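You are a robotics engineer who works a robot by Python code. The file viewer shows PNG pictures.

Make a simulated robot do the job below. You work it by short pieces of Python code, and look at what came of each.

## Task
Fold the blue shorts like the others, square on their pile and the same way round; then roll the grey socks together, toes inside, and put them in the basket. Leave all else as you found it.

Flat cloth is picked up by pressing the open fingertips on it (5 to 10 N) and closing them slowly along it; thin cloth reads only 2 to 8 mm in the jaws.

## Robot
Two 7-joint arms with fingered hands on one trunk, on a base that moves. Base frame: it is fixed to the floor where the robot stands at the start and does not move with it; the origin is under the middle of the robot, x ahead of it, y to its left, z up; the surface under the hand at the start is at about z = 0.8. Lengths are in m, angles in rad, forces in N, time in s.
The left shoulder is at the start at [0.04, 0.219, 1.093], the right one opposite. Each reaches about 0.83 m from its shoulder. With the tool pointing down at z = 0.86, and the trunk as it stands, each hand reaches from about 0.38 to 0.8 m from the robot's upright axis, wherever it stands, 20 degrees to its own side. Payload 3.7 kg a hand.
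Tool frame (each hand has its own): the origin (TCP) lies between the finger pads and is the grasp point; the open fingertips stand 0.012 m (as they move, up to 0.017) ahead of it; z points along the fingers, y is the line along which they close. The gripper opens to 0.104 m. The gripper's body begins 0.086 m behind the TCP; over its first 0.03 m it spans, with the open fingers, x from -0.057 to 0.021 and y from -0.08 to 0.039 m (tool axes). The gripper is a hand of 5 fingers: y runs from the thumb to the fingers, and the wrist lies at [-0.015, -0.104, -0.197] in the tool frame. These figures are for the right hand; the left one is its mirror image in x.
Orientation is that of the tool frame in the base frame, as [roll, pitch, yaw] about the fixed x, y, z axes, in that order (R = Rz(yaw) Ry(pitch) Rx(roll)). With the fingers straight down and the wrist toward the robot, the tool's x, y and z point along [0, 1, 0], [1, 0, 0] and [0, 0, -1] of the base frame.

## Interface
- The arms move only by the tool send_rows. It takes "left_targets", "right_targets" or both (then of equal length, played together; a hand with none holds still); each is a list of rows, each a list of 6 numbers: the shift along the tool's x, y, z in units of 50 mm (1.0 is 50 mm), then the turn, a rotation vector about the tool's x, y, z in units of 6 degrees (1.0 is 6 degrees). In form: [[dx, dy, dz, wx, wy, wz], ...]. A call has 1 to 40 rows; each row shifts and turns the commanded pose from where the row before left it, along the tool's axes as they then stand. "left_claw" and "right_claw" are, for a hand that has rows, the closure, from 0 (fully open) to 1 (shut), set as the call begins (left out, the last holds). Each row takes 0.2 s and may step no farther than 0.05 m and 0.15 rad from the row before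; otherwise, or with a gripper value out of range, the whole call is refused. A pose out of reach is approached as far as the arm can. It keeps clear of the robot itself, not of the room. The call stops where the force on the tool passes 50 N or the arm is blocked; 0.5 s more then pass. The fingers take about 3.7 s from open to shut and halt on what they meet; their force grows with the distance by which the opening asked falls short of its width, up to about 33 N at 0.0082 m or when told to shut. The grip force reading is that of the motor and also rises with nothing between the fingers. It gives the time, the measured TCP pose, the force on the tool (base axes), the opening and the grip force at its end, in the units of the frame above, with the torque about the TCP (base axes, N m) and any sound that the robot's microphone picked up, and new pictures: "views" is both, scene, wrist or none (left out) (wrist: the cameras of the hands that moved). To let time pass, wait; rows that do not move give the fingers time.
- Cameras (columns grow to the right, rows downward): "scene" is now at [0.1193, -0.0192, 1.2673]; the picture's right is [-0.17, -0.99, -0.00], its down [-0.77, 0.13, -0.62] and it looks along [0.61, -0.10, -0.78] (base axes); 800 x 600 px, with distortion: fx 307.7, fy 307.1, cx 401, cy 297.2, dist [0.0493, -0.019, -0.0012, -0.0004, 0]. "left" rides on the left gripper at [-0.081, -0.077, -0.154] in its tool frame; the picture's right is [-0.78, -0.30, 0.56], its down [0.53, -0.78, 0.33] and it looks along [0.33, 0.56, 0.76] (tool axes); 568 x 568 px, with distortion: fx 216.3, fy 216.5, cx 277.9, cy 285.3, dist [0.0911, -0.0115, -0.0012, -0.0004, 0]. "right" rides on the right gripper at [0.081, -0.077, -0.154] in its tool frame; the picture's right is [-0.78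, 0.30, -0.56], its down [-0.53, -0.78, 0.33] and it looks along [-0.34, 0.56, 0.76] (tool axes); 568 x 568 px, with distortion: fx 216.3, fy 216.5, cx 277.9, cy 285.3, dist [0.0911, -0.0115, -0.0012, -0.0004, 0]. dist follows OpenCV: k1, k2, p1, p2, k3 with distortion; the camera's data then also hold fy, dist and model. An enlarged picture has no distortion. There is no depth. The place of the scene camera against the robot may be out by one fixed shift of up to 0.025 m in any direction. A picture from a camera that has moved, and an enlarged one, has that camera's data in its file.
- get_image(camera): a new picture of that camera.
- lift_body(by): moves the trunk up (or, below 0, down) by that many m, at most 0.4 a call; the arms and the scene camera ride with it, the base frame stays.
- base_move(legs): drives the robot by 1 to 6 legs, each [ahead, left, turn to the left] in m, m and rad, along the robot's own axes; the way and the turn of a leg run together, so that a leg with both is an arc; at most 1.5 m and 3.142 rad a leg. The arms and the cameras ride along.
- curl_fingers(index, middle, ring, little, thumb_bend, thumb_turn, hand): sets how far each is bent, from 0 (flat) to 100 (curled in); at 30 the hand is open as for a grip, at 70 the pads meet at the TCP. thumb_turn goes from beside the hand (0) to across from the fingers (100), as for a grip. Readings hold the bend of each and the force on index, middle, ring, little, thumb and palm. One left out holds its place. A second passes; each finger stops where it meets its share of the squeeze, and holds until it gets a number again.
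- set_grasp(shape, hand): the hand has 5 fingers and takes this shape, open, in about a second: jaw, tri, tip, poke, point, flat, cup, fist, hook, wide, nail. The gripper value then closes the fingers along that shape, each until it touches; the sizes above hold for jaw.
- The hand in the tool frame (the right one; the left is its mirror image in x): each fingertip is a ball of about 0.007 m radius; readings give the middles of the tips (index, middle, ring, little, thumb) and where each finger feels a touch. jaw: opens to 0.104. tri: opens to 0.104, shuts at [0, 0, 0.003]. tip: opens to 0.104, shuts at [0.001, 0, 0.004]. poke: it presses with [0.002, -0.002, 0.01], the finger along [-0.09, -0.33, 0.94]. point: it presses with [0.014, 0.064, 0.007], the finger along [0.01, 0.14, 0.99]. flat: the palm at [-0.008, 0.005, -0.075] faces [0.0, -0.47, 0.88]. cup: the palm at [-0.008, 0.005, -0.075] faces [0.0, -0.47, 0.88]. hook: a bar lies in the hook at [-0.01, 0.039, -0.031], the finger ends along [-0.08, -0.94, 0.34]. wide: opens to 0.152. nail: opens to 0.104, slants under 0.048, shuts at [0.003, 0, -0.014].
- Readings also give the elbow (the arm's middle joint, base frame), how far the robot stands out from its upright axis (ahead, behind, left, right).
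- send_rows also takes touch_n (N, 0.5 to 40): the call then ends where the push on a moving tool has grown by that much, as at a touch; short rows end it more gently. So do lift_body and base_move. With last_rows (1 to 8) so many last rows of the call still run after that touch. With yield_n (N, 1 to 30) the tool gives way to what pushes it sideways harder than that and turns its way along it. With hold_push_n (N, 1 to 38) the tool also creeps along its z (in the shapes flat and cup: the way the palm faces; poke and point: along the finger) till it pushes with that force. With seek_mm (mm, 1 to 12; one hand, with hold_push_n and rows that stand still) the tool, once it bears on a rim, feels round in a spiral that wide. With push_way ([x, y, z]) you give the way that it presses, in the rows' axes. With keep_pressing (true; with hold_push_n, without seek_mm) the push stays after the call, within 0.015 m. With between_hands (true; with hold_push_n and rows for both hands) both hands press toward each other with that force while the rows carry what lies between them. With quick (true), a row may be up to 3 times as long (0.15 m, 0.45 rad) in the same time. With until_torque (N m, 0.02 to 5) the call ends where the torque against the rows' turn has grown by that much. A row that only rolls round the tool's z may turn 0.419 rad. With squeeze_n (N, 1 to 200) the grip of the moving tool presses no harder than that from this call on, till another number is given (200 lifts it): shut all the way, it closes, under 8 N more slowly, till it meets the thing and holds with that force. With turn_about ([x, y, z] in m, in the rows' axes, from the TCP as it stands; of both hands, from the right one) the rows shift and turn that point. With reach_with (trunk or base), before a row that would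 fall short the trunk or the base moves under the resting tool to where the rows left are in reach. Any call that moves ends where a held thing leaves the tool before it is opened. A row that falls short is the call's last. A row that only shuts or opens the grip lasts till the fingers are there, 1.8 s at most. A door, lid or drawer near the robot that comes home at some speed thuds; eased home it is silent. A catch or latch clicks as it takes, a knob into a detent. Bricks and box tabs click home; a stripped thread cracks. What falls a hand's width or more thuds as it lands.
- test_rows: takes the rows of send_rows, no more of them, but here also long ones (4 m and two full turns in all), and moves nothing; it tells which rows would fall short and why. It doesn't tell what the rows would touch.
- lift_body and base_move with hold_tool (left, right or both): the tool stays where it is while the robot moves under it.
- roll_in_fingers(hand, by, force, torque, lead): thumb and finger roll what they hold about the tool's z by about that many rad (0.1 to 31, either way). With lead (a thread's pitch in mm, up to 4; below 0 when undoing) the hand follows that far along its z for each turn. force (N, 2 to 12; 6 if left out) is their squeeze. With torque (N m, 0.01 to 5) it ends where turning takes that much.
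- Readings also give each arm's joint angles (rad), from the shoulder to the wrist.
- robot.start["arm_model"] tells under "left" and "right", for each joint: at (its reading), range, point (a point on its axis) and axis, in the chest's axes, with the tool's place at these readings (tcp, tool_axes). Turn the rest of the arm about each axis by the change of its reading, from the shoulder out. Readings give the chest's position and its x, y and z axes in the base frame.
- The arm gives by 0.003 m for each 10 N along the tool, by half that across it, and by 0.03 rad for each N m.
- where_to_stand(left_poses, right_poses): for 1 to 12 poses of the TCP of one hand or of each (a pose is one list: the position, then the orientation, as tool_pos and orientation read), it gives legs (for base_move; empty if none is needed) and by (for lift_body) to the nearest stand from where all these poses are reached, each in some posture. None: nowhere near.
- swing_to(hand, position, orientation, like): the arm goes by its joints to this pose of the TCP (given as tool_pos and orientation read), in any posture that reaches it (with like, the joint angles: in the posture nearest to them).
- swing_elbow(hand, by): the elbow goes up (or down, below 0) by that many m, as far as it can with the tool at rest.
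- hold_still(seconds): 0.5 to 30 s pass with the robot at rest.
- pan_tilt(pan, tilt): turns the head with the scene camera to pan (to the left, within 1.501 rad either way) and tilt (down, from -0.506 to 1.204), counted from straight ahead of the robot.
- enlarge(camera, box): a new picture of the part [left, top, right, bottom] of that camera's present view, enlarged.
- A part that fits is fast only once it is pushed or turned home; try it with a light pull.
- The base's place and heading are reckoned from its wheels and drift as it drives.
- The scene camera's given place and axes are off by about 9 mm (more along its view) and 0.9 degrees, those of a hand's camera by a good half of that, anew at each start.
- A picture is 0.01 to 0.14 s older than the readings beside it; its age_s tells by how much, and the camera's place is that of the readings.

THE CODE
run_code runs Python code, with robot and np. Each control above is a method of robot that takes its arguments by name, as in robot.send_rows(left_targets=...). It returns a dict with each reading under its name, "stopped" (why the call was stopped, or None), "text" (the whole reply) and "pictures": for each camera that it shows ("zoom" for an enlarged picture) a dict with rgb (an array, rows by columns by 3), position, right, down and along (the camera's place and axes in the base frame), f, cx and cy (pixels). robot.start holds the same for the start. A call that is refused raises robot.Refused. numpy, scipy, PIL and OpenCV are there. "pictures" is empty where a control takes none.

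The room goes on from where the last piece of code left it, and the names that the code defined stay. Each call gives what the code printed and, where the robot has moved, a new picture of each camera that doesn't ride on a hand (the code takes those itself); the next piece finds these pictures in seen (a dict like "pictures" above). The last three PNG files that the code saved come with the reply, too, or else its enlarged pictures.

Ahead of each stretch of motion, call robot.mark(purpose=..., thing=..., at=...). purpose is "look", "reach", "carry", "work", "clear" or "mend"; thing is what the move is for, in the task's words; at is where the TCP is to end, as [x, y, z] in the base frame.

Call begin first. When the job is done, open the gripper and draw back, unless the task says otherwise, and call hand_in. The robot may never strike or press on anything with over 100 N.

Request:
begin()

```text
The code runs in /workdir/runs/start0.
time: 0.0
left_tool_pos: [0.6127, 0.016, 0.9915]
left_orientation: [-3.14, -0.007, 1.562]
left_force: [0.0, 0.0, 0.0]
left_moment: [0.0, 0.0, 0.0]
left_grip_width: 0.1037
left_gripper_force: 0.1
left_shape: jaw
left_bend: [30.0, 30.0, 30.0, 30.0, 30.0, 97.0]
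left_finger forces: [0.1, 0.0, 0.0, 0.0, 0.1, 0.0]
left_fingertips: [[-0.006, 0.0577, 0.0026], [0.0115, 0.0594, 0.0039], [0.0279, 0.0599, -0.0003], [0.0431, 0.0574, -0.0183], [0.0002, -0.0585, 0.0018]]
left_joint angles: [1.25, -0.033, -0.621, 1.286, 0.323, -1.799, 0.614]
left_elbow: [0.3461, 0.1968, 1.0078]
right_tool_pos: [0.3378, -0.3817, 0.9217]
right_orientation: [3.14, -0.005, 1.569]
right_force: [0.0, 0.0, 0.0]
right_moment: [0.0, 0.0, 0.0]
right_grip_width: 0.1037
right_gripper_force: 0.1
right_shape: jaw
right_bend: [30.0, 30.0, 30.0, 30.0, 30.0, 97.0]
right_finger forces: [0.0, 0.0, 0.0, 0.1, 0.0, 0.0]
right_fingertips: [[0.0056, 0.058, 0.0021], [-0.0109, 0.0592, 0.0049], [-0.0281, 0.059, -0.0003], [-0.044, 0.0573, -0.0181], [-0.0001, -0.0597, 0.0015]]
right_joint angles: [-0.175, 1.009, 0.668, 2.391, 1.148, -1.686, 0.41]
right_elbow: [0.028, -0.4941, 0.9339]
trunk travel left (down, up): [-0.33, 0.142]
robot x, y, heading: [0.0005, 0.0013, -0.001]
stands out: [0.69, 0.38, 0.28, 0.57]
chest position: [0.0015, -0.002, 1.0922]
chest axes: [[1.0, 0.0, -0.0013], [0.0, 1.0, 0.0019], [0.0013, -0.0019, 1.0]]
head pan, tilt: [-0.169, 0.901]
at 0 s; pictures: scene
```

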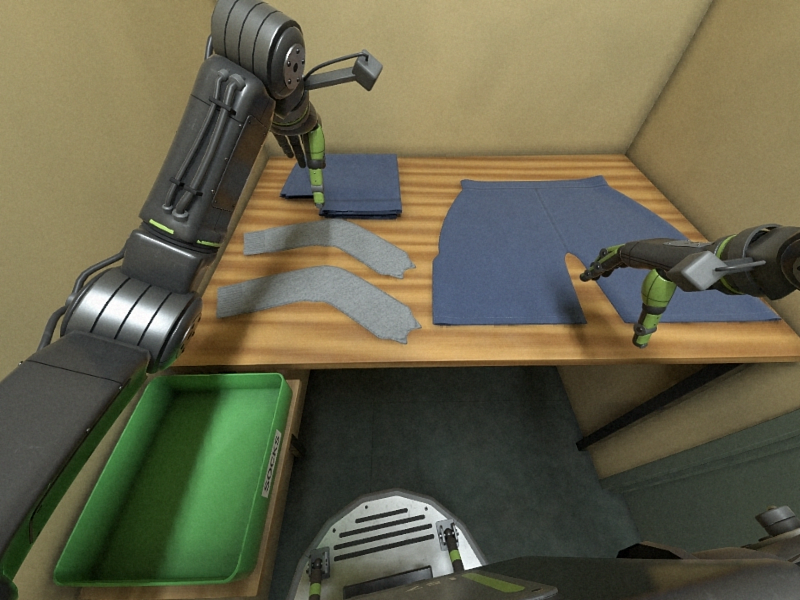

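```python
from PIL import Image
import json
print(robot.start.keys())
p=robot.start['pictures']['scene']
print({k:v for k,v in p.items() if k!='rgb'})
print(robot.start['arm_model'])
z=robot.enlarge(camera='scene',box=[260,130,440,250])
Image.fromarray(z['pictures']['zoom']['rgb']).save('z1.png')
print({k:v for k,v in z['pictures']['zoom'].items() if k!='rgb'}, z['pictures']['zoom']['rgb'].shape)
z=robot.enlarge(camera='scene',box=[200,195,440,365])
Image.fromarray(z['pictures']['zoom']['rgb']).save('z2.png')
z=robot.enlarge(camera='scene',box=[420,130,800,380])
Image.fromarray(z['pictures']['zoom']['rgb']).save('z3.png')
```

```text
dict_keys(['stopped', 'text', 'time', 'left_tool_pos', 'left_orientation', 'left_force', 'left_moment', 'left_grip_width', 'left_gripper_force', 'left_shape', 'left_bend', 'left_finger forces', 'left_fingertips', 'left_joint angles', 'left_elbow', 'right_tool_pos', 'right_orientation', 'right_force', 'right_moment', 'right_grip_width', 'right_gripper_force', 'right_shape', 'right_bend', 'right_finger forces', 'right_fingertips', 'right_joint angles', 'right_elbow', 'trunk travel left (down, up)', 'robot x, y, heading', 'stands out', 'chest position', 'chest axes', 'head pan, tilt', 'pictures', 'arm_model'])
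{'position': array([ 0.1193, -0.0192,  1.2673]), 'right': array([-0.169 , -0.9856, -0.0016]), 'down': array([-0.773 ,  0.1335, -0.6202]), 'along': array([ 0.6115, -0.1035, -0.7844]), 'f': 307.7, 'cx': 401.0, 'cy': 297.2, 'fy': 307.1, 'dist': array([ 0.0493, -0.019 , -0.0012, -0.0004,  0.    ]), 'model': 'radial', 'age_s': 0.116}
{'left': {'at': [1.24913, -0.03386, -0.62204, 1.28701, 0.32289, -1.79961, 0.6147], 'range': [[-1.15192, 2.96706], [-0.40143, 2.56563], [-2.56563, 2.56563], [0.03491, 2.51327], [-2.86234, 2.86234], [-2.00713, 2.00713], [-3.00197, 3.00197]], 'point': [[0.0386, 0.1527, 0.0004], [0.0386, 0.2212, 0.0002], [0.1288, 0.2179, -0.0297], [0.3442, 0.1987, -0.084], [0.4073, 0.1481, -0.0326], [0.5055, 0.0352, 0.0987], [0.5387, 0.035, 0.0548]], 'axis': [[0.0, -1.0, 0.0019], [0.3148, 0.0018, 0.9491], [-0.9486, 0.0345, 0.3146], [-0.2096, -0.8133, -0.5428], [-0.4933, 0.5673, -0.6594], [-0.4666, -0.8124, -0.3498], [-0.6031, 0.003, 0.7976]], 'slides': [False, False, False, False, False, False, False], 'tcp': [0.6102, 0.0198, -0.0984], 'tool_axes': [[0.0081, 1.0, 0.0024], [1.0, -0.0081, 0.0017], [0.0017, 0.0024, -1.0]]}, 'right': {'at': [-0.17471, 1.00828, 0.66881, 2.39145, 1.14878, -1.68686, 0.41085], 'range': [[-1.15192, 2.96706], [-0.40143, 2.56563], [-2.56563, 2.56563], [0.03491, 2.51327], [-2.86234, 2.86234], [-2.00713, 2.00713], [-3.00197, 3.00197]], 'point': [[0.0386, -0.1486, 0.0009], [0.0386, -0.2171, 0.0011], [0.0298, -0.2977, -0.0488], [0.0266, -0.4923, -0.1575], [0.0995, -0.4717, -0.0987], [0.2301, -0.3932, 0.0294], [0.2633, -0.3932, -0.0144]], 'axis': [[0.0, -1.0, 0.0019], [-0.985, 0.0003, 0.1725], [-0.092, -0.8469, -0.5238], [-0.4963, -0.417, 0.7615], [0.6559, 0.3945, 0.6435], [0.3156, -0.9178, 0.241], [0.6052, -0.0009, -0.7961]], 'slides': [False, False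, False, False, False, False, False], 'tcp': [0.3354, -0.3783, -0.1674], 'tool_axes': [[0.0025, 1.0, 0.0008], [1.0, -0.0025, 0.0042], [0.0042, 0.0008, -1.0]]}}
{'position': array([ 0.1193, -0.0192,  1.2673]), 'right': array([-0.169 , -0.9856, -0.0016]), 'down': array([-0.773 ,  0.1335, -0.6202]), 'along': array([ 0.6115, -0.1035, -0.7844]), 'f': 1380.4, 'cx': 625.4, 'cy': 775.7, 'age_s': 0.116} (602, 800, 3)
at 0 s; pictures: z1.png, z2.png, z3.png
```

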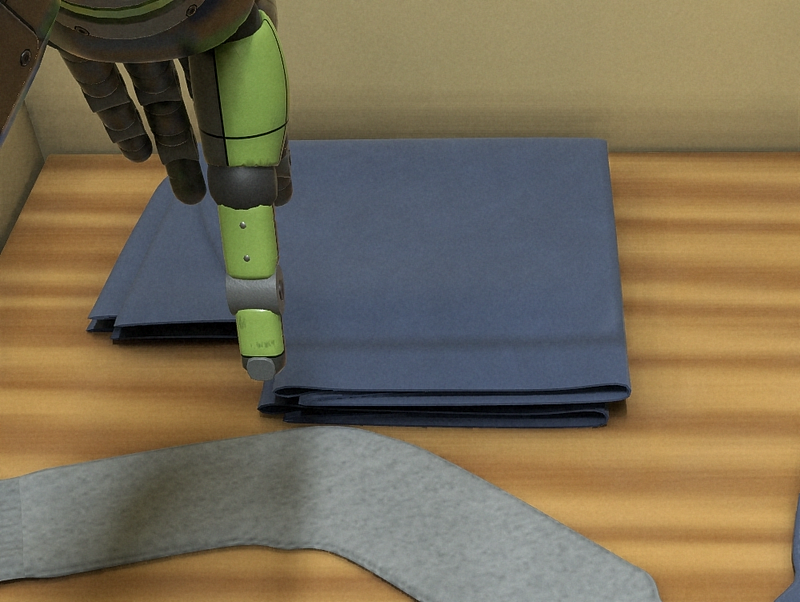

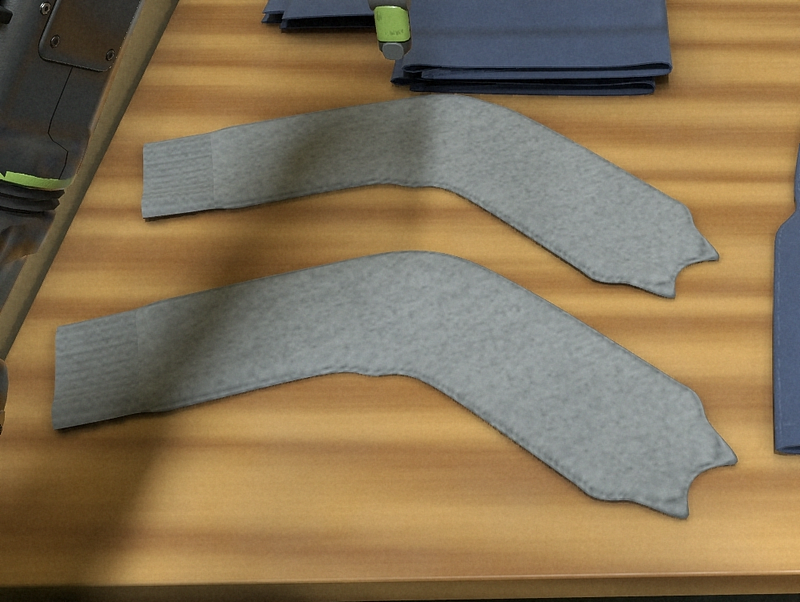

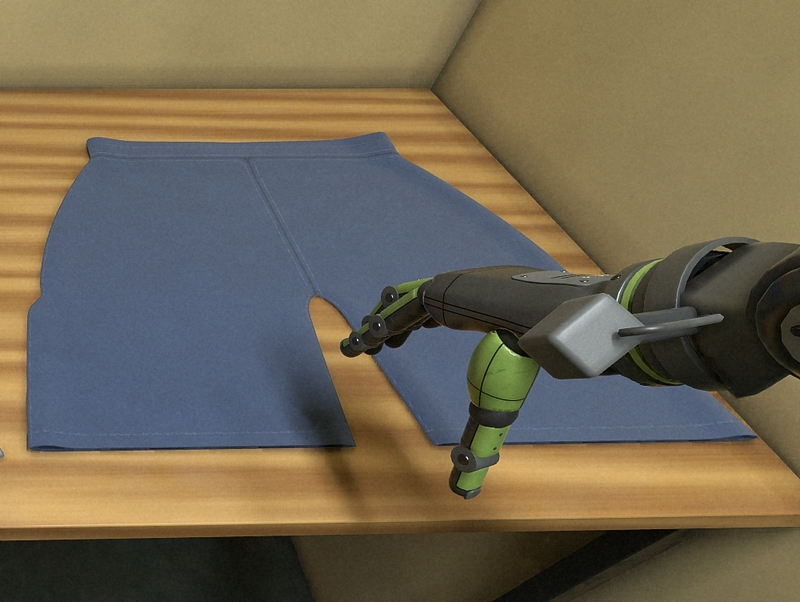

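```python
import cv2
from scipy.spatial.transform import Rotation as Rot
def cam_K(p):
    return np.array([[p['f'],0,p['cx']],[0,p.get('fy',p['f']),p['cy']],[0,0,1.]]), np.array(p.get('dist',np.zeros(5)),float)
def cam_R(p): return np.array([p['right'],p['down'],p['along']],float)
def proj(p,P):
    P=np.atleast_2d(np.array(P,float)); K,d=cam_K(p)
    Q=(P-np.array(p['position']))@cam_R(p).T
    x=Q[:,0]/Q[:,2]; y=Q[:,1]/Q[:,2]; r2=x*x+y*y
    k1,k2,p1,p2,k3=d
    s=1+k1*r2+k2*r2**2+k3*r2**3
    xd=x*s+2*p1*x*y+p2*(r2+2*x*x); yd=y*s+p1*(r2+2*y*y)+2*p2*x*y
    uv=np.stack([K[0,0]*xd+K[0,2],K[1,1]*yd+K[1,2]],1)
    uv[(Q[:,2]<=0.01)|(r2>4)]=-1e4
    return uv
def ray(p,uv):
    K,d=cam_K(p)
    n=cv2.undistortPoints(np.array(uv,float).reshape(-1,1,2),K,d).reshape(-1,2)
    v=np.c_[n,np.ones(len(n))]@cam_R(p)
    return v/np.linalg.norm(v,axis=1)[:,None]
def back(p,uv,z=0.8):
    v=ray(p,uv); o=np.array(p['position'])
    return o+v*((z-o[2])/v[:,2])[:,None]
def topdown(p,x0=0.25,x1=0.95,y0=-0.8,y1=0.4,z=0.8,res=0.001,grid=0.05):
    xs=np.arange(x1,x0,-res); ys=np.arange(y1,y0,-res)
    X,Y=np.meshgrid(xs,ys,indexing='ij')
    uv=proj(p,np.c_[X.ravel(),Y.ravel(),np.full(X.size,z)]).reshape(X.shape+(2,)).astype(np.float32)
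    im=cv2.remap(np.ascontiguousarray(p['rgb']),uv[...,0],uv[...,1],cv2.INTER_CUBIC)
    if grid:
        ov=im.copy()
        for gx in np.arange(np.ceil(x0/grid)*grid,x1,grid):
            r=int(round((x1-gx)/res)); cv2.line(ov,(0,r),(im.shape[1],r),(255,255,255),1)
        for gy in np.arange(np.ceil(y0/grid)*grid,y1,grid):
            c=int(round((y1-gy)/res)); cv2.line(ov,(c,0),(c,im.shape[0]),(255,255,255),1)
        im=cv2.addWeighted(im,0.75,ov,0.25,0)
        for gx in np.arange(np.ceil(x0/grid)*grid,x1,grid):
            r=int(round((x1-gx)/res)); cv2.putText(im,'%.2f'%gx,(2,r-2),0,0.4,(255,255,0),1)
        for gy in np.arange(np.ceil(y0/grid)*grid,y1,grid):
            c=int(round((y1-gy)/res)); cv2.putText(im,'%.2f'%gy,(c+2,12),0,0.4,(255,255,0),1)
    return im
def save(a,n): Image.fromarray(a).save(n)
S0=robot.start['pictures']['scene']
save(topdown(S0),'td.png')
L0=robot.get_image(camera='left')['pictures']['left']; save(L0['rgb'],'l.png')
R0=robot.get_image(camera='right')['pictures']['right']; save(R0['rgb'],'r.png')
print(L0['position'],R0['position'])
```

```text
[ 0.535  -0.0656  1.1448] [ 0.2605 -0.3016  1.0755]
at 0 s; pictures: td.png, l.png, r.png
```

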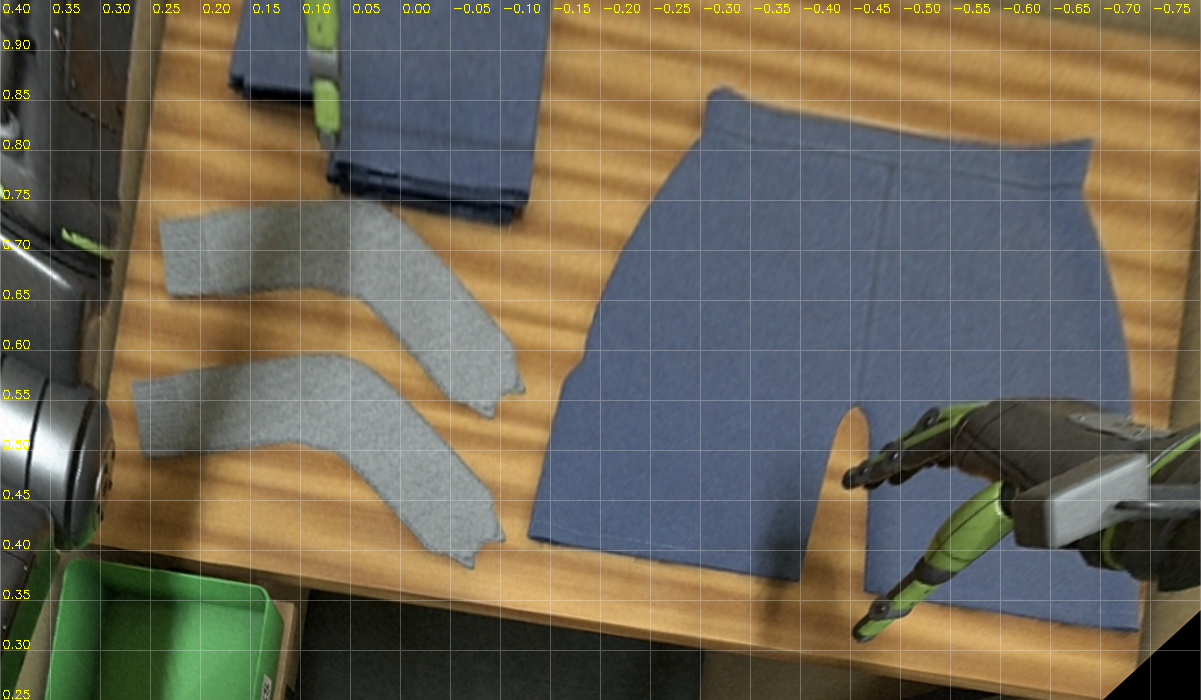

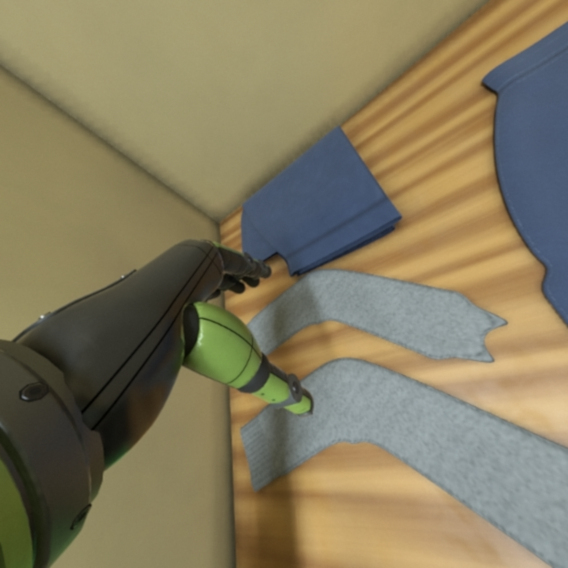

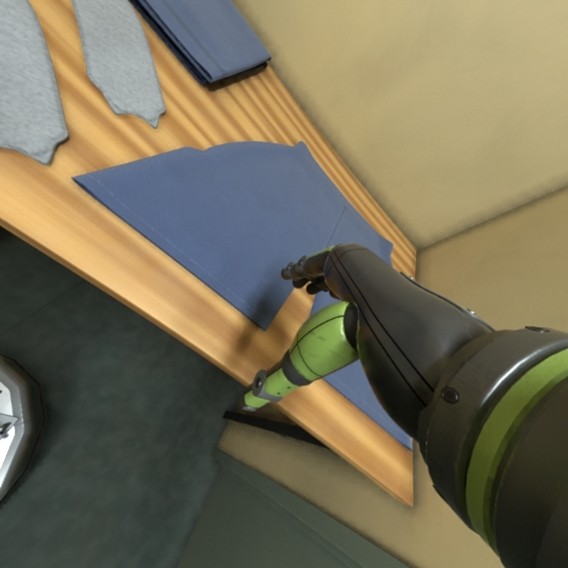

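```python
ZL=robot.enlarge(camera='left',box=[225,110,415,300])['pictures']['zoom']; save(ZL['rgb'],'z1.png')
ZR=robot.enlarge(camera='right',box=[120,0,290,110])['pictures']['zoom']; save(ZR['rgb'],'z2.png')
ZS=robot.enlarge(camera='scene',box=[272,140,412,230])['pictures']['zoom']; save(ZS['rgb'],'z3.png')
```

```text
at 0 s; pictures: z1.png, z2.png, z3.png
```

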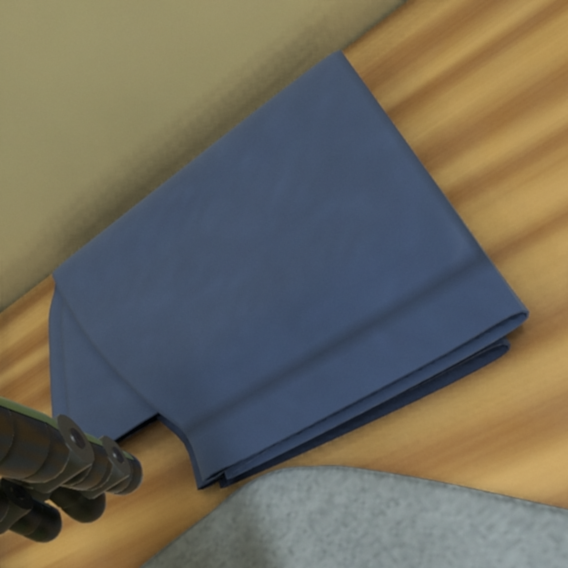

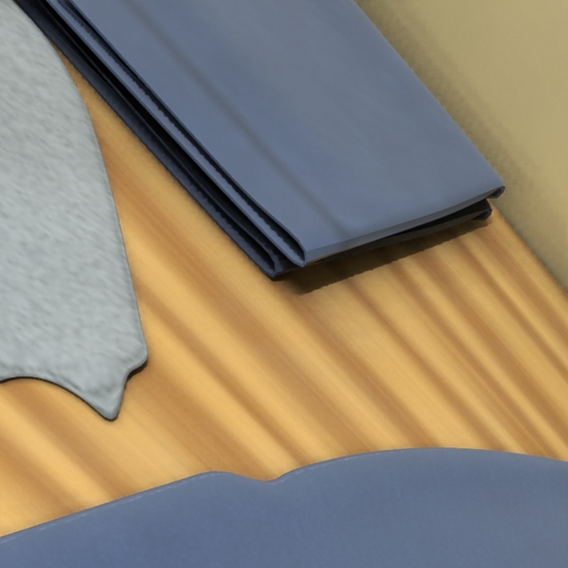

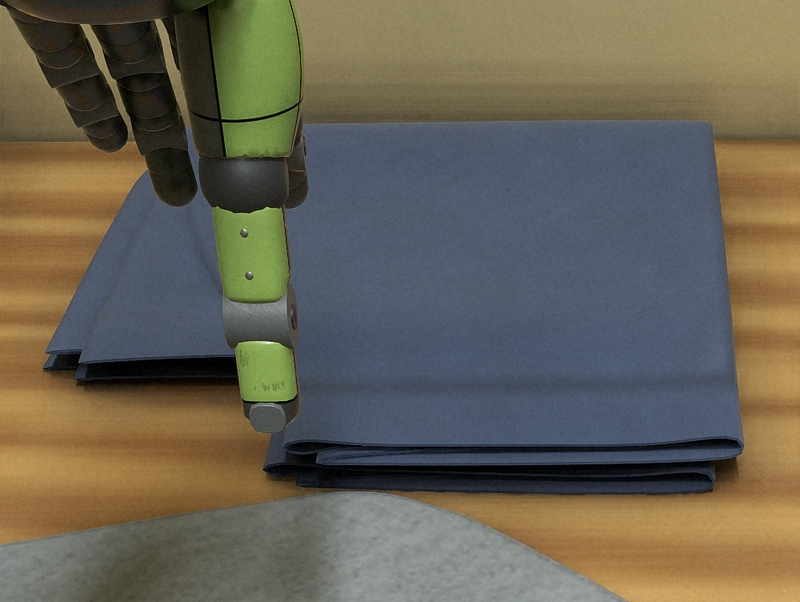

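```python
def tri(obs):
    A=np.zeros((3,3));b=np.zeros(3);rs=[]
    for p,uv in obs:
        v=ray(p,[uv])[0];o=np.array(p['position']);M=np.eye(3)-np.outer(v,v);A+=M;b+=M@o;rs.append((M,o))
    X=np.linalg.solve(A,b)
    return X.round(4),[round(float(np.linalg.norm(M@(X-o))),4) for M,o in rs]
print('pile near right top',tri([(ZL,(527,313)),(ZR,(304,255)),(ZS,(743,443))]))
print('pile far right top',tri([(ZL,(341,51)),(ZR,(503,188)),(ZS,(712,122))]))
print('pile near right bottom',tri([(ZL,(508,347)),(ZR,(275,277)),(ZS,(713,486))]))
print('pile near left top',tri([(ZL,(199,486)),(ZS,(284,445))]))
print('shorts waist left',tri([(L0,(482,82)),(R0,(302,141)),(S0,(462,180))]))
print('shorts hem left',tri([(R0,(73,179)),(S0,(433,324))]))
print('shorts hem inner',tri([(R0,(265,330)),(S0,(587,323))]))
print('sock far toe1',tri([(L0,(507,323)),(R0,(156,127)),(S0,(416,267))]))
print('sock near toe1',tri([(R0,(50,164)),(S0,(422,327))]))
print('sock near cuff',tri([(L0,(256,491)),(S0,(216,318))]))
a=topdown(ZL,0.65,1.05,-0.2,0.25,z=0.825,res=0.0006);save(a,'z1.png')
a=topdown(ZS,0.65,1.05,-0.2,0.25,z=0.825,res=0.0006);save(a,'z2.png')
a=topdown(L0,0.35,1.05,-0.5,0.35,z=0.8,res=0.001);save(a,'z3.png')
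```

```text
pile near right top (array([ 0.7537, -0.1439,  0.807 ]), [0.011, 0.0063, 0.0156])
pile far right top (array([ 1.0292, -0.1766,  0.8082]), [0.0144, 0.0031, 0.0173])
pile near right bottom (array([ 0.7582, -0.1316,  0.7828]), [0.0112, 0.0069, 0.0159])
pile near left top (array([0.8062, 0.0636, 0.7826]), [0.005, 0.005])
shorts waist left (array([ 0.8791, -0.3377,  0.7949]), [0.0097, 0.0075, 0.017])
shorts hem left (array([ 0.4393, -0.1356,  0.7665]), [0.0047, 0.0047])
shorts hem inner (array([ 0.4147, -0.465 ,  0.7184]), [0.0024, 0.0024])
sock far toe1 (array([ 0.5738, -0.1434,  0.7906]), [0.0094, 0.0094, 0.0156])
sock near toe1 (array([ 0.4385, -0.1134,  0.7658]), [0.0064, 0.0064])
sock near cuff (array([0.4989, 0.2595, 0.7881]), [0.0047, 0.0047])
at 0 s; pictures: z1.png, z2.png, z3.png
```

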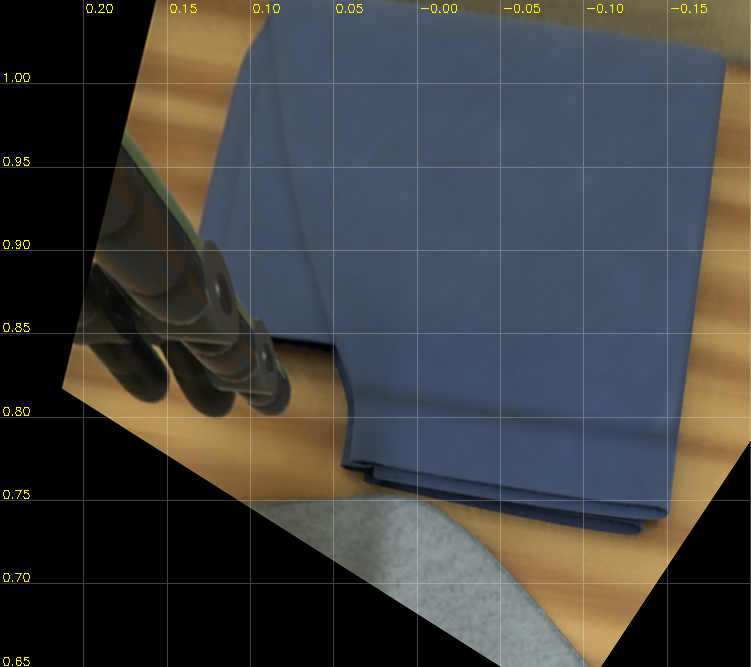

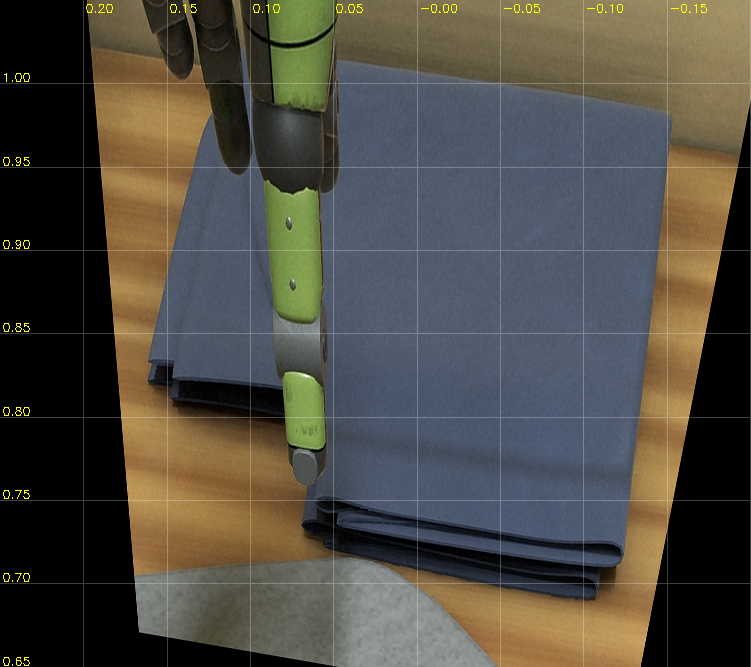

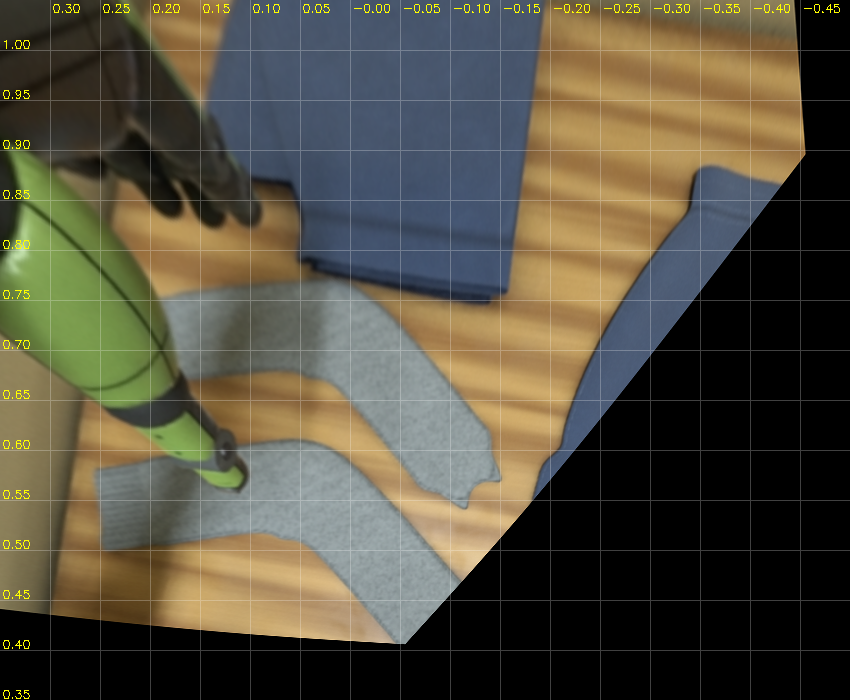

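```python
import time
st=robot.start
def Rm(o): return Rot.from_euler('xyz',o).as_matrix()
def tips(r,h): return np.array(r[h+'_tool_pos'])+np.array(r[h+'_fingertips'])@Rm(r[h+'_orientation']).T
def zoom(cam,box): return robot.enlarge(camera=cam,box=box)['pictures']['zoom']
def draw(p,P,col=(255,0,0),im=None,r=4):
    im=np.ascontiguousarray(p['rgb']).copy() if im is None else im
    for uv in proj(p,P):
        if abs(uv[0])<5000 and abs(uv[1])<5000: cv2.circle(im,(int(round(uv[0])),int(round(uv[1]))),r,col,1)
    return im
Za=zoom('scene',[560,230,720,360]); save(draw(Za,tips(st,'right')),'z1.png')
Zb=zoom('right',[225,240,405,420]); Zc=zoom('left',[190,245,370,425])
save(np.hstack([draw(Zb,tips(st,'right')),draw(Zc,tips(st,'left'))]),'z2.png')
save(draw(ZS,tips(st,'left')),'z3.png')
print(proj(Za,tips(st,'right')),proj(Zb,tips(st,'right')),proj(Zc,tips(st,'left')),proj(ZS,tips(st,'left')),sep='\n')
for z in (0.15,0.25,0.3,0.35): print(z,back(S0,[(395,490),(300,570),(480,560)],z).round(3))
```

```text
[[227.03284286 172.20689926]
 [265.9583305  169.60227041]
 [321.61806909 153.08174158]
 [399.84232087 112.38456807]
 [478.6271347  466.45350053]]
[[206.30814884 103.56491709]
 [240.70641893 132.23016548]
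 [289.68685685 155.57641257]
 [364.00881772 168.34836392]
 [ 86.28541893 512.41900155]]
[[242.09105874  91.48181093]
 [202.38280337 118.76530712]
 [157.14257955 140.02948516]
 [ 84.90460462 153.31088254]
 [357.20251811 491.16650424]]
[[347.64091788 139.73865226]
 [291.42250768 145.35322837]
 [234.97941141 135.33675839]
 [170.18812182  84.44131266]
 [335.14574046 351.92965743]]
0.15 [[ 0.249 -0.021  0.15 ]
 [ 0.116  0.257  0.15 ]
 [ 0.053 -0.224  0.15 ]]
0.25 [[ 0.238 -0.021  0.25 ]
 [ 0.116  0.233  0.25 ]
 [ 0.059 -0.206  0.25 ]]
0.3 [[ 0.232 -0.021  0.3  ]
 [ 0.116  0.22   0.3  ]
 [ 0.062 -0.197  0.3  ]]
0.35 [[ 0.226 -0.021  0.35 ]
 [ 0.116  0.208  0.35 ]
 [ 0.065 -0.188  0.35 ]]
at 0 s; pictures: z1.png, z2.png, z3.png
```

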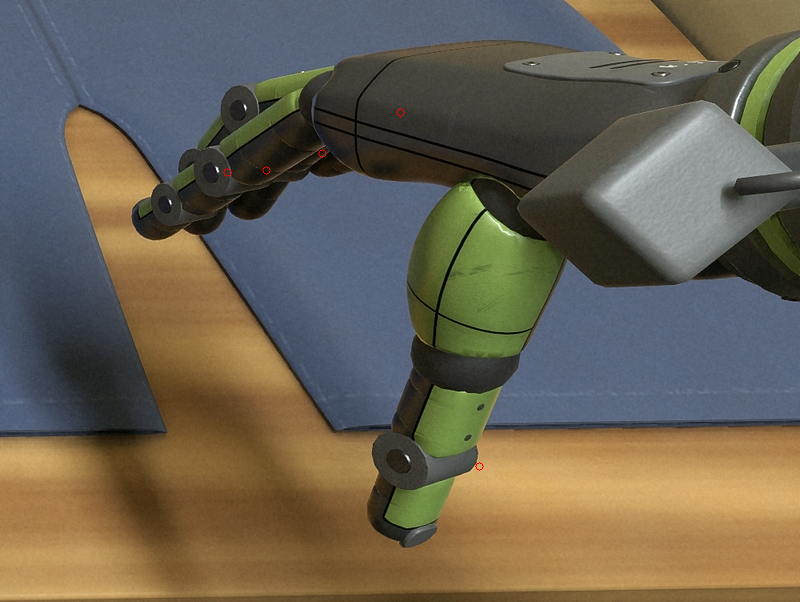

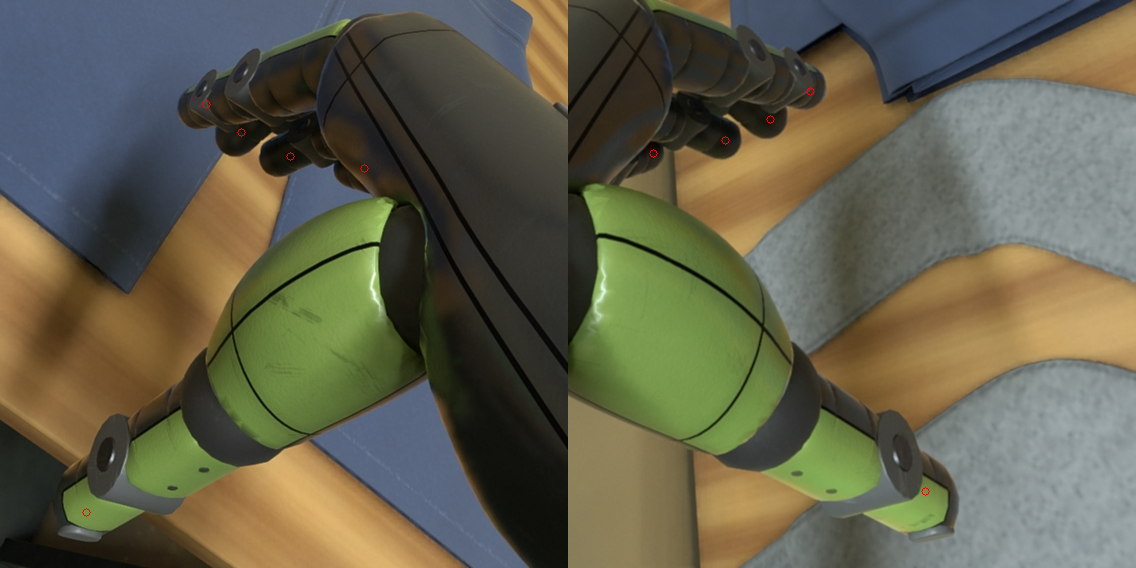

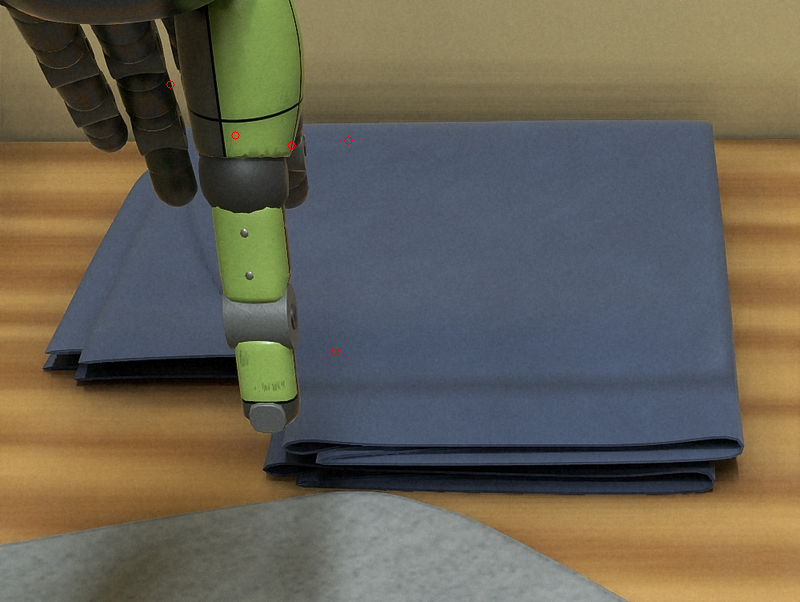

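```python
feat={
 'waistL':{'scene':(462,180),'left':(483,82),'right':(302,141)},
 'hemL':{'scene':(433,324),'right':(73,179)},
 'hemLi':{'scene':(587,323),'right':(265,330)},
 'toeF1':{'scene':(416,267),'left':(507,323),'right':(156,127)},
 'toeF2':{'scene':(403,278),'left':(494,361),'right':(115,115)},
 'toeN1':{'scene':(422,327),'right':(68,137)},
 'toeN2':{'scene':(406,344),'right':(50,164)},
 'cuffN1':{'scene':(216,318),'left':(256,491)},
 'cuffN2':{'scene':(218,287),'left':(241,428)},
 'tabFL':{'scene':(270,157),'left':(218,222)},
 'tabFR':{'scene':(627,154),'right':(416,249)},
 'notch':{'scene':(438,256),'left':(546,268),'right':(201,150)},
}
crops={};tiles=[]
for n,d in feat.items():
    for c,uv in d.items():
        box=[uv[0]-24,uv[1]-(18 if c=='scene' else 24),uv[0]+24,uv[1]+(18 if c=='scene' else 24)]
        if box[2]>(800 if c=='scene' else 568): s=box[2]-568; box[0]-=s;box[2]-=s
        z=zoom(c,box); crops[n,c]=z
        base={'scene':S0,'left':L0,'right':R0}[c]
        q=proj(z,np.array(base['position'])+ray(base,[uv])[0])[0]
        h=100; im=cv2.copyMakeBorder(z['rgb'],h,h,h,h,cv2.BORDER_CONSTANT)
        qi=np.round(q).astype(int); t=im[qi[1]:qi[1]+2*h,qi[0]:qi[0]+2*h].copy()
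        z['q']=qi
        for k in range(0,200,20):
            cv2.line(t,(k,0),(k,4),(255,255,255),1);cv2.line(t,(0,k),(4,k),(255,255,255),1)
        cv2.circle(t,(100,100),2,(255,0,0),-1);cv2.putText(t,n+' '+c+' %.1f'%(z['f']/base['f']),(5,195),0,0.45,(255,255,0),1)
        tiles.append(t)
while len(tiles)%5: tiles.append(np.zeros_like(tiles[0]))
rows=[np.hstack(tiles[i:i+5]) for i in range(0,len(tiles),5)]
save(np.vstack(rows[:3]),'z1.png');save(np.vstack(rows[3:]),'z2.png')
```

```text
at 0 s; pictures: z1.png, z2.png
```

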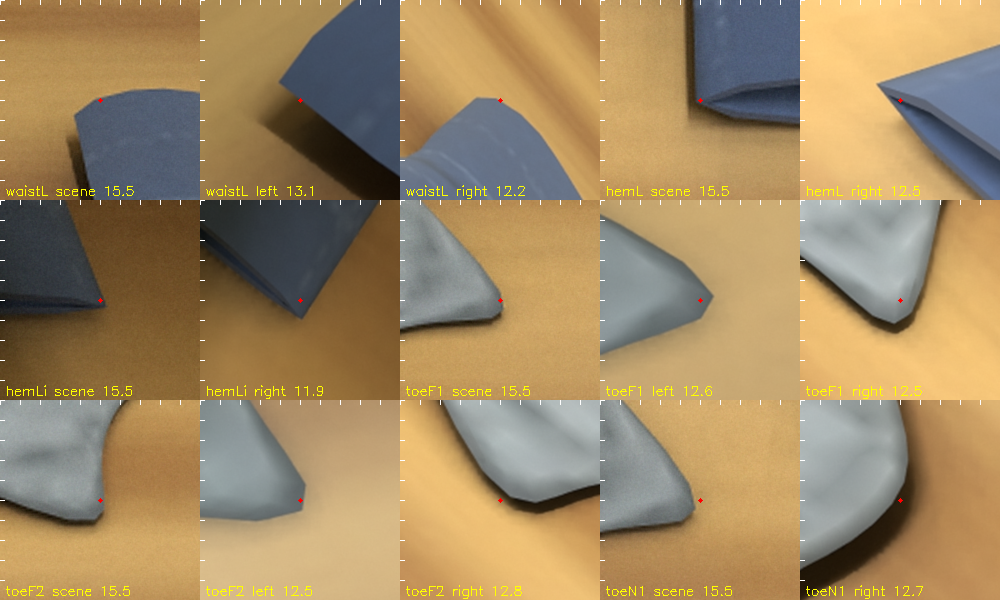

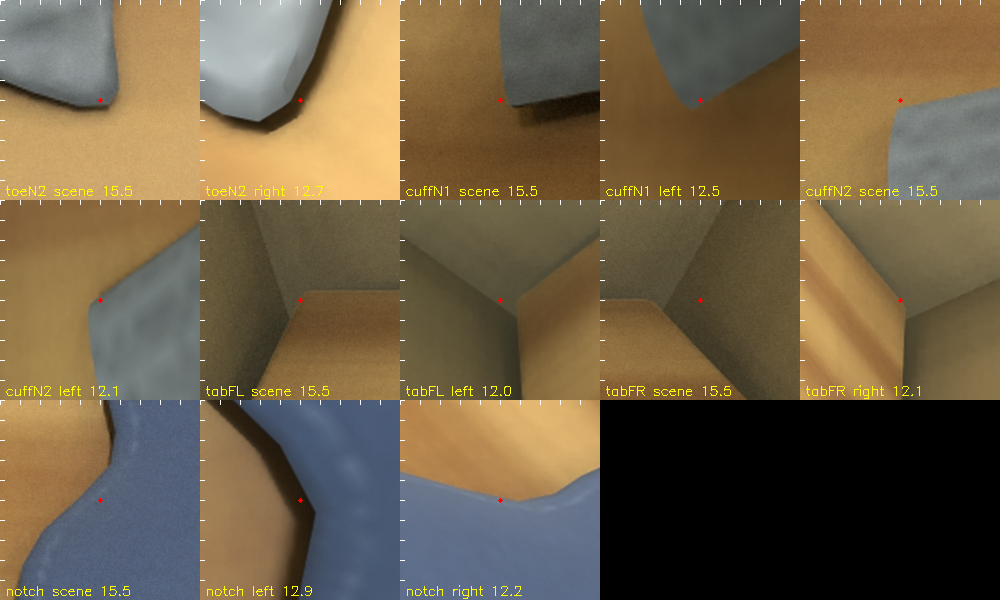

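```python
from scipy.optimize import least_squares
off={('waistL','scene'):(75,116),('waistL','left'):(79,82),('waistL','right'):(77,98),
('hemL','scene'):(97,101),('hemL','right'):(77,84),('hemLi','scene'):(105,106),('hemLi','right'):(102,118),
('toeF1','scene'):(101,113),('toeF1','left'):(112,97),('toeF1','right'):(95,122),
('toeF2','scene'):(100,117),('toeF2','left'):(104,105),('toeF2','right'):(122,104),
('toeN1','scene'):(93,114),('toeN2','right'):(62,121),
('cuffN1','scene'):(107,104),('cuffN1','left'):(92,110),('cuffN2','scene'):(96,109),('cuffN2','left'):(90,108),
('tabFL','scene'):(104,91),('tabFL','left'):(118,113),('tabFR','scene'):(56,100),('tabFR','right'):(105,107),
('notch','scene'):(110,64),('notch','left'):(115,112),('notch','right'):(122,102)}
OBS=[]
for (n,c),o in off.items():
    z=crops[n,c]; nn='toeN1' if (n,c)==('toeN2','right') else n
    OBS.append((nn,c,z,z['q']+np.array(o)-100))
OBS+= [('pNR','left',ZL,(527,313)),('pNR','right',ZR,(304,255)),('pNR','scene',ZS,(743,443)),
       ('pFR','left',ZL,(341,51)),('pFR','right',ZR,(503,188)),('pFR','scene',ZS,(712,122))]
tr=tips(st,'right');tl=tips(st,'left')
KN=[('scene',Za,(157,217),tr[0]),('scene',Za,(398,515),tr[4]),('scene',Za,(250,198),tr[2]),
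    ('scene',ZS,(172,184),tl[2]),('scene',ZS,(105,131),tl[3]),('scene',ZS,(272,405),tl[4]),('scene',ZS,(285,186),tl[0]),
    ('right',Zb,(201,106),tr[0]),('right',Zb,(238,134),tr[1]),('right',Zb,(281,156),tr[2]),('right',Zb,(84,508),tr[4]),
    ('left',Zc,(237,88),tl[0]),('left',Zc,(198,117),tl[1]),('left',Zc,(152,139),tl[2]),('left',Zc,(360,503),tl[4])]
def corr(p,d):
    # d: shift (camera axes) and rotation (camera axes)
    R=cam_R(p); q=dict(p)
    q['position']=np.array(p['position'])+d[:3]@R
    R2=Rot.from_rotvec(d[3:]).as_matrix().T@R
    q['right'],q['down'],q['along']=R2
    return q
names=sorted(set(o[0] for o in OBS)); cams=['scene','left','right']
X0=np.array([tri([(o[2],o[3]) for o in OBS if o[0]==n])[0] for n in names])
hts={'waistL':0.012,'hemL':0.005,'hemLi':0.005,'toeF1':0.003,'toeF2':0.003,'toeN1':0.003,'cuffN1':0.006,'cuffN2':0.006,'tabFL':0,'tabFR':0,'notch':0.005}
def res(v):
    D={c:v[6*i:6*i+6] for i,c in enumerate(cams)}; zt=v[18]; X=dict(zip(names,v[19:].reshape(-1,3))); r=[]
    for n,c,p,uv in OBS: r+=list((proj(corr(p,D[c]),X[n])[0]-uv)/p['f']/0.002)
    for c,p,uv,P in KN:
        dist=np.linalg.norm(P-p['position']); r+=list((proj(corr(p,D[c]),P)[0]-uv)/p['f']*dist/(0.003 if c=='scene' else 0.0015))
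    r+=list(D['scene'][:3]/0.02)+list(D['scene'][3:]/0.012)
    for c in cams[1:]: r+=list(D[c][:3]/0.004)+list(D[c][3:]/0.008)
    for n,h in hts.items(): r.append((X[n][2]-zt-h)/0.003)
    return np.array(r)
sol=least_squares(res,np.r_[np.zeros(18),0.8,X0.ravel()],loss='soft_l1')
v=sol.x; CAL={c:v[6*i:6*i+6] for i,c in enumerate(cams)}
np.set_printoptions(precision=4,suppress=True,linewidth=160)
print(CAL,'table',v[18]); 
for n,x in zip(names,v[19:].reshape(-1,3)): print(n,x)
print(np.abs(sol.fun).max(), sol.fun.round(1))
```

```text
{'scene': array([ 0.0163, -0.0115, -0.0019,  0.0051,  0.0074, -0.0045]), 'left': array([ 0.0011, -0.0017,  0.0035, -0.007 , -0.0006, -0.0052]), 'right': array([-0.0003,  0.0016, -0.0062,  0.0093,  0.0054, -0.0023])} table 0.799292718274733
cuffN1 [0.4991 0.2348 0.8069]
cuffN2 [0.5786 0.2481 0.8038]
hemL [ 0.421  -0.1497  0.8069]
hemLi [ 0.3783 -0.4278  0.8046]
notch [ 0.6035 -0.2073  0.8039]
pFR [ 1.0015 -0.1789  0.83  ]
pNR [ 0.7417 -0.1483  0.8257]
tabFL [1.1    0.1923 0.7995]
tabFR [ 0.9392 -0.873   0.7995]
toeF1 [ 0.5709 -0.1499  0.8025]
toeF2 [ 0.5431 -0.1161  0.802 ]
toeN1 [ 0.42   -0.129   0.8023]
waistL [ 0.8736 -0.3361  0.8073]
1.549082942508049 [ 0.1 -0.8  0.2  0.1 -0.1 -0.2 -0.3  0.4  0.1 -0.  -0.1  0.1  0.1 -0.   0.1 -0.4 -0.  -0.1 -0.3  0.2 -0.2  0.2  0.2 -0.5 -0.5 -0.  -0.1 -0.3 -0.1  0.1  0.
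  0.3 -0.  -0.1  0.3 -0.1 -0.2  0.1  0.1  0.4 -0.2 -0.1 -0.3  0.   0.2  0.2  0.1 -0.2  0.  -0.2 -0.3  0.1  0.1  0.3  0.3  0.1 -0.6 -0.4 -0.1  0.2  0.5 -0.1
  0.2  0.3  0.4  0.2  0.1  0.3  0.5  0.3  0.3 -0.3  0.4  0.1 -0.6 -0.2  0.2  0.1  0.3  0.  -0.5  0.1  0.5  0.3  0.3 -1.5  0.3  0.7  0.1  0.4  0.1  0.2 -1.3
 -0.3  0.8 -0.6 -0.1  0.4  0.6 -0.4  0.3 -0.4  0.9 -0.9 -0.1 -0.6 -0.1  0.4 -1.5  1.2  0.7 -0.3 -1.3  0.9  0.1  0.1 -0.1  0.   0.5 -0.5  0.1  0.1 -0.1]
at 0 s; pictures: none, as the robot has not moved
```

```python
TH=np.radians(-8.58); RT=Rot.from_euler('z',TH).as_matrix()
def B(P): return np.array(P,float)@RT.T      # table axes -> base frame
def T(P): return np.array(P,float)@RT        # base -> table axes
def cz(cam,box): return corr(zoom(cam,box),CAL[cam])
def ci(cam): return corr(robot.get_image(camera=cam)['pictures'][cam],CAL[cam])
def bt(p,uv,z=0.8): return T(back(p,uv,z))
def td(p,x0=0.3,x1=1.1,y0=-0.75,y1=0.4,z=0.803,res=0.001,grid=0.05,pts=None):
    xs=np.arange(x1,x0,-res); ys=np.arange(y1,y0,-res)
    X,Y=np.meshgrid(xs,ys,indexing='ij')
    uv=proj(p,B(np.c_[X.ravel(),Y.ravel(),np.full(X.size,z)])).reshape(X.shape+(2,)).astype(np.float32)
    im=cv2.remap(np.ascontiguousarray(p['rgb']),uv[...,0],uv[...,1],cv2.INTER_CUBIC)
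    if grid:
        ov=im.copy()
        gxs=np.arange(np.ceil(x0/grid)*grid,x1,grid); gys=np.arange(np.ceil(y0/grid)*grid,y1,grid)
        for gx in gxs: r=int(round((x1-gx)/res)); cv2.line(ov,(0,r),(im.shape[1],r),(255,255,255),1)
        for gy in gys: c=int(round((y1-gy)/res)); cv2.line(ov,(c,0),(c,im.shape[0]),(255,255,255),1)
        im=cv2.addWeighted(im,0.75,ov,0.25,0)
        for gx in gxs: r=int(round((x1-gx)/res)); cv2.putText(im,'%.2f'%gx,(2,r-2),0,0.4,(255,255,0),1)
        for gy in gys: c=int(round((y1-gy)/res)); cv2.putText(im,'%.2f'%gy,(c+2,12),0,0.4,(255,255,0),1)
    if pts is not None:
        for q in pts: cv2.circle(im,(int(round((y1-q[1])/res)),int(round((x1-q[0])/res))),4,(255,0,0),1)
    return im
S0c=corr(S0,CAL['scene']);L0c=corr(L0,CAL['left']);R0c=corr(R0,CAL['right'])
save(td(S0c),'td.png')
save(td(corr(ZL,CAL['left']),0.7,1.1,-0.08,0.35,z=0.827,res=0.0006),'z1.png')
save(td(corr(ZS,CAL['scene']),0.7,1.1,-0.08,0.35,z=0.827,res=0.0006),'z2.png')
for n,x in zip(names,v[19:].reshape(-1,3)): print(n,T(x))
print('waistR',bt(S0c,[(603,176)],0.806),'hemR',bt(S0c,[(780,320)],0.805),'crotch',bt(S0c,[(570,253)],0.804),'hemRi',bt(S0c,[(624,322)],0.804),'seam top',bt(S0c,[(537,189)],0.804))
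print('table front',bt(S0c,[(180,368),(500,362),(790,357)]), bt(R0c,[(413,506)]))
```

```text
cuffN1 [0.4585 0.3066 0.8069]
cuffN2 [0.5351 0.3316 0.8038]
hemL [ 0.4386 -0.0852  0.8069]
hemLi [ 0.4378 -0.3665  0.8046]
notch [ 0.6276 -0.115   0.8039]
pFR [ 1.017  -0.0275  0.83  ]
pNR [ 0.7556 -0.036   0.8257]
tabFL [1.059  0.3543 0.7995]
tabFR [ 1.0589 -0.7231  0.7995]
toeF1 [ 0.5869 -0.063   0.8025]
toeF2 [ 0.5543 -0.0338  0.802 ]
toeN1 [ 0.4345 -0.0649  0.8023]
waistL [ 0.914  -0.202   0.8073]
waistR [[ 0.9271 -0.6011  0.806 ]] hemR [[ 0.4394 -0.7154  0.805 ]] crotch [[ 0.6235 -0.4027  0.804 ]] hemRi [[ 0.4405 -0.4339  0.804 ]] seam top [[ 0.8728 -0.4032  0.804 ]]
table front [[ 0.3653  0.3349  0.8   ]
 [ 0.3653 -0.1933  0.8   ]
 [ 0.3677 -0.6819  0.8   ]] [[ 0.3715 -0.7249  0.8   ]]
at 0 s; pictures: td.png, z1.png, z2.png
```

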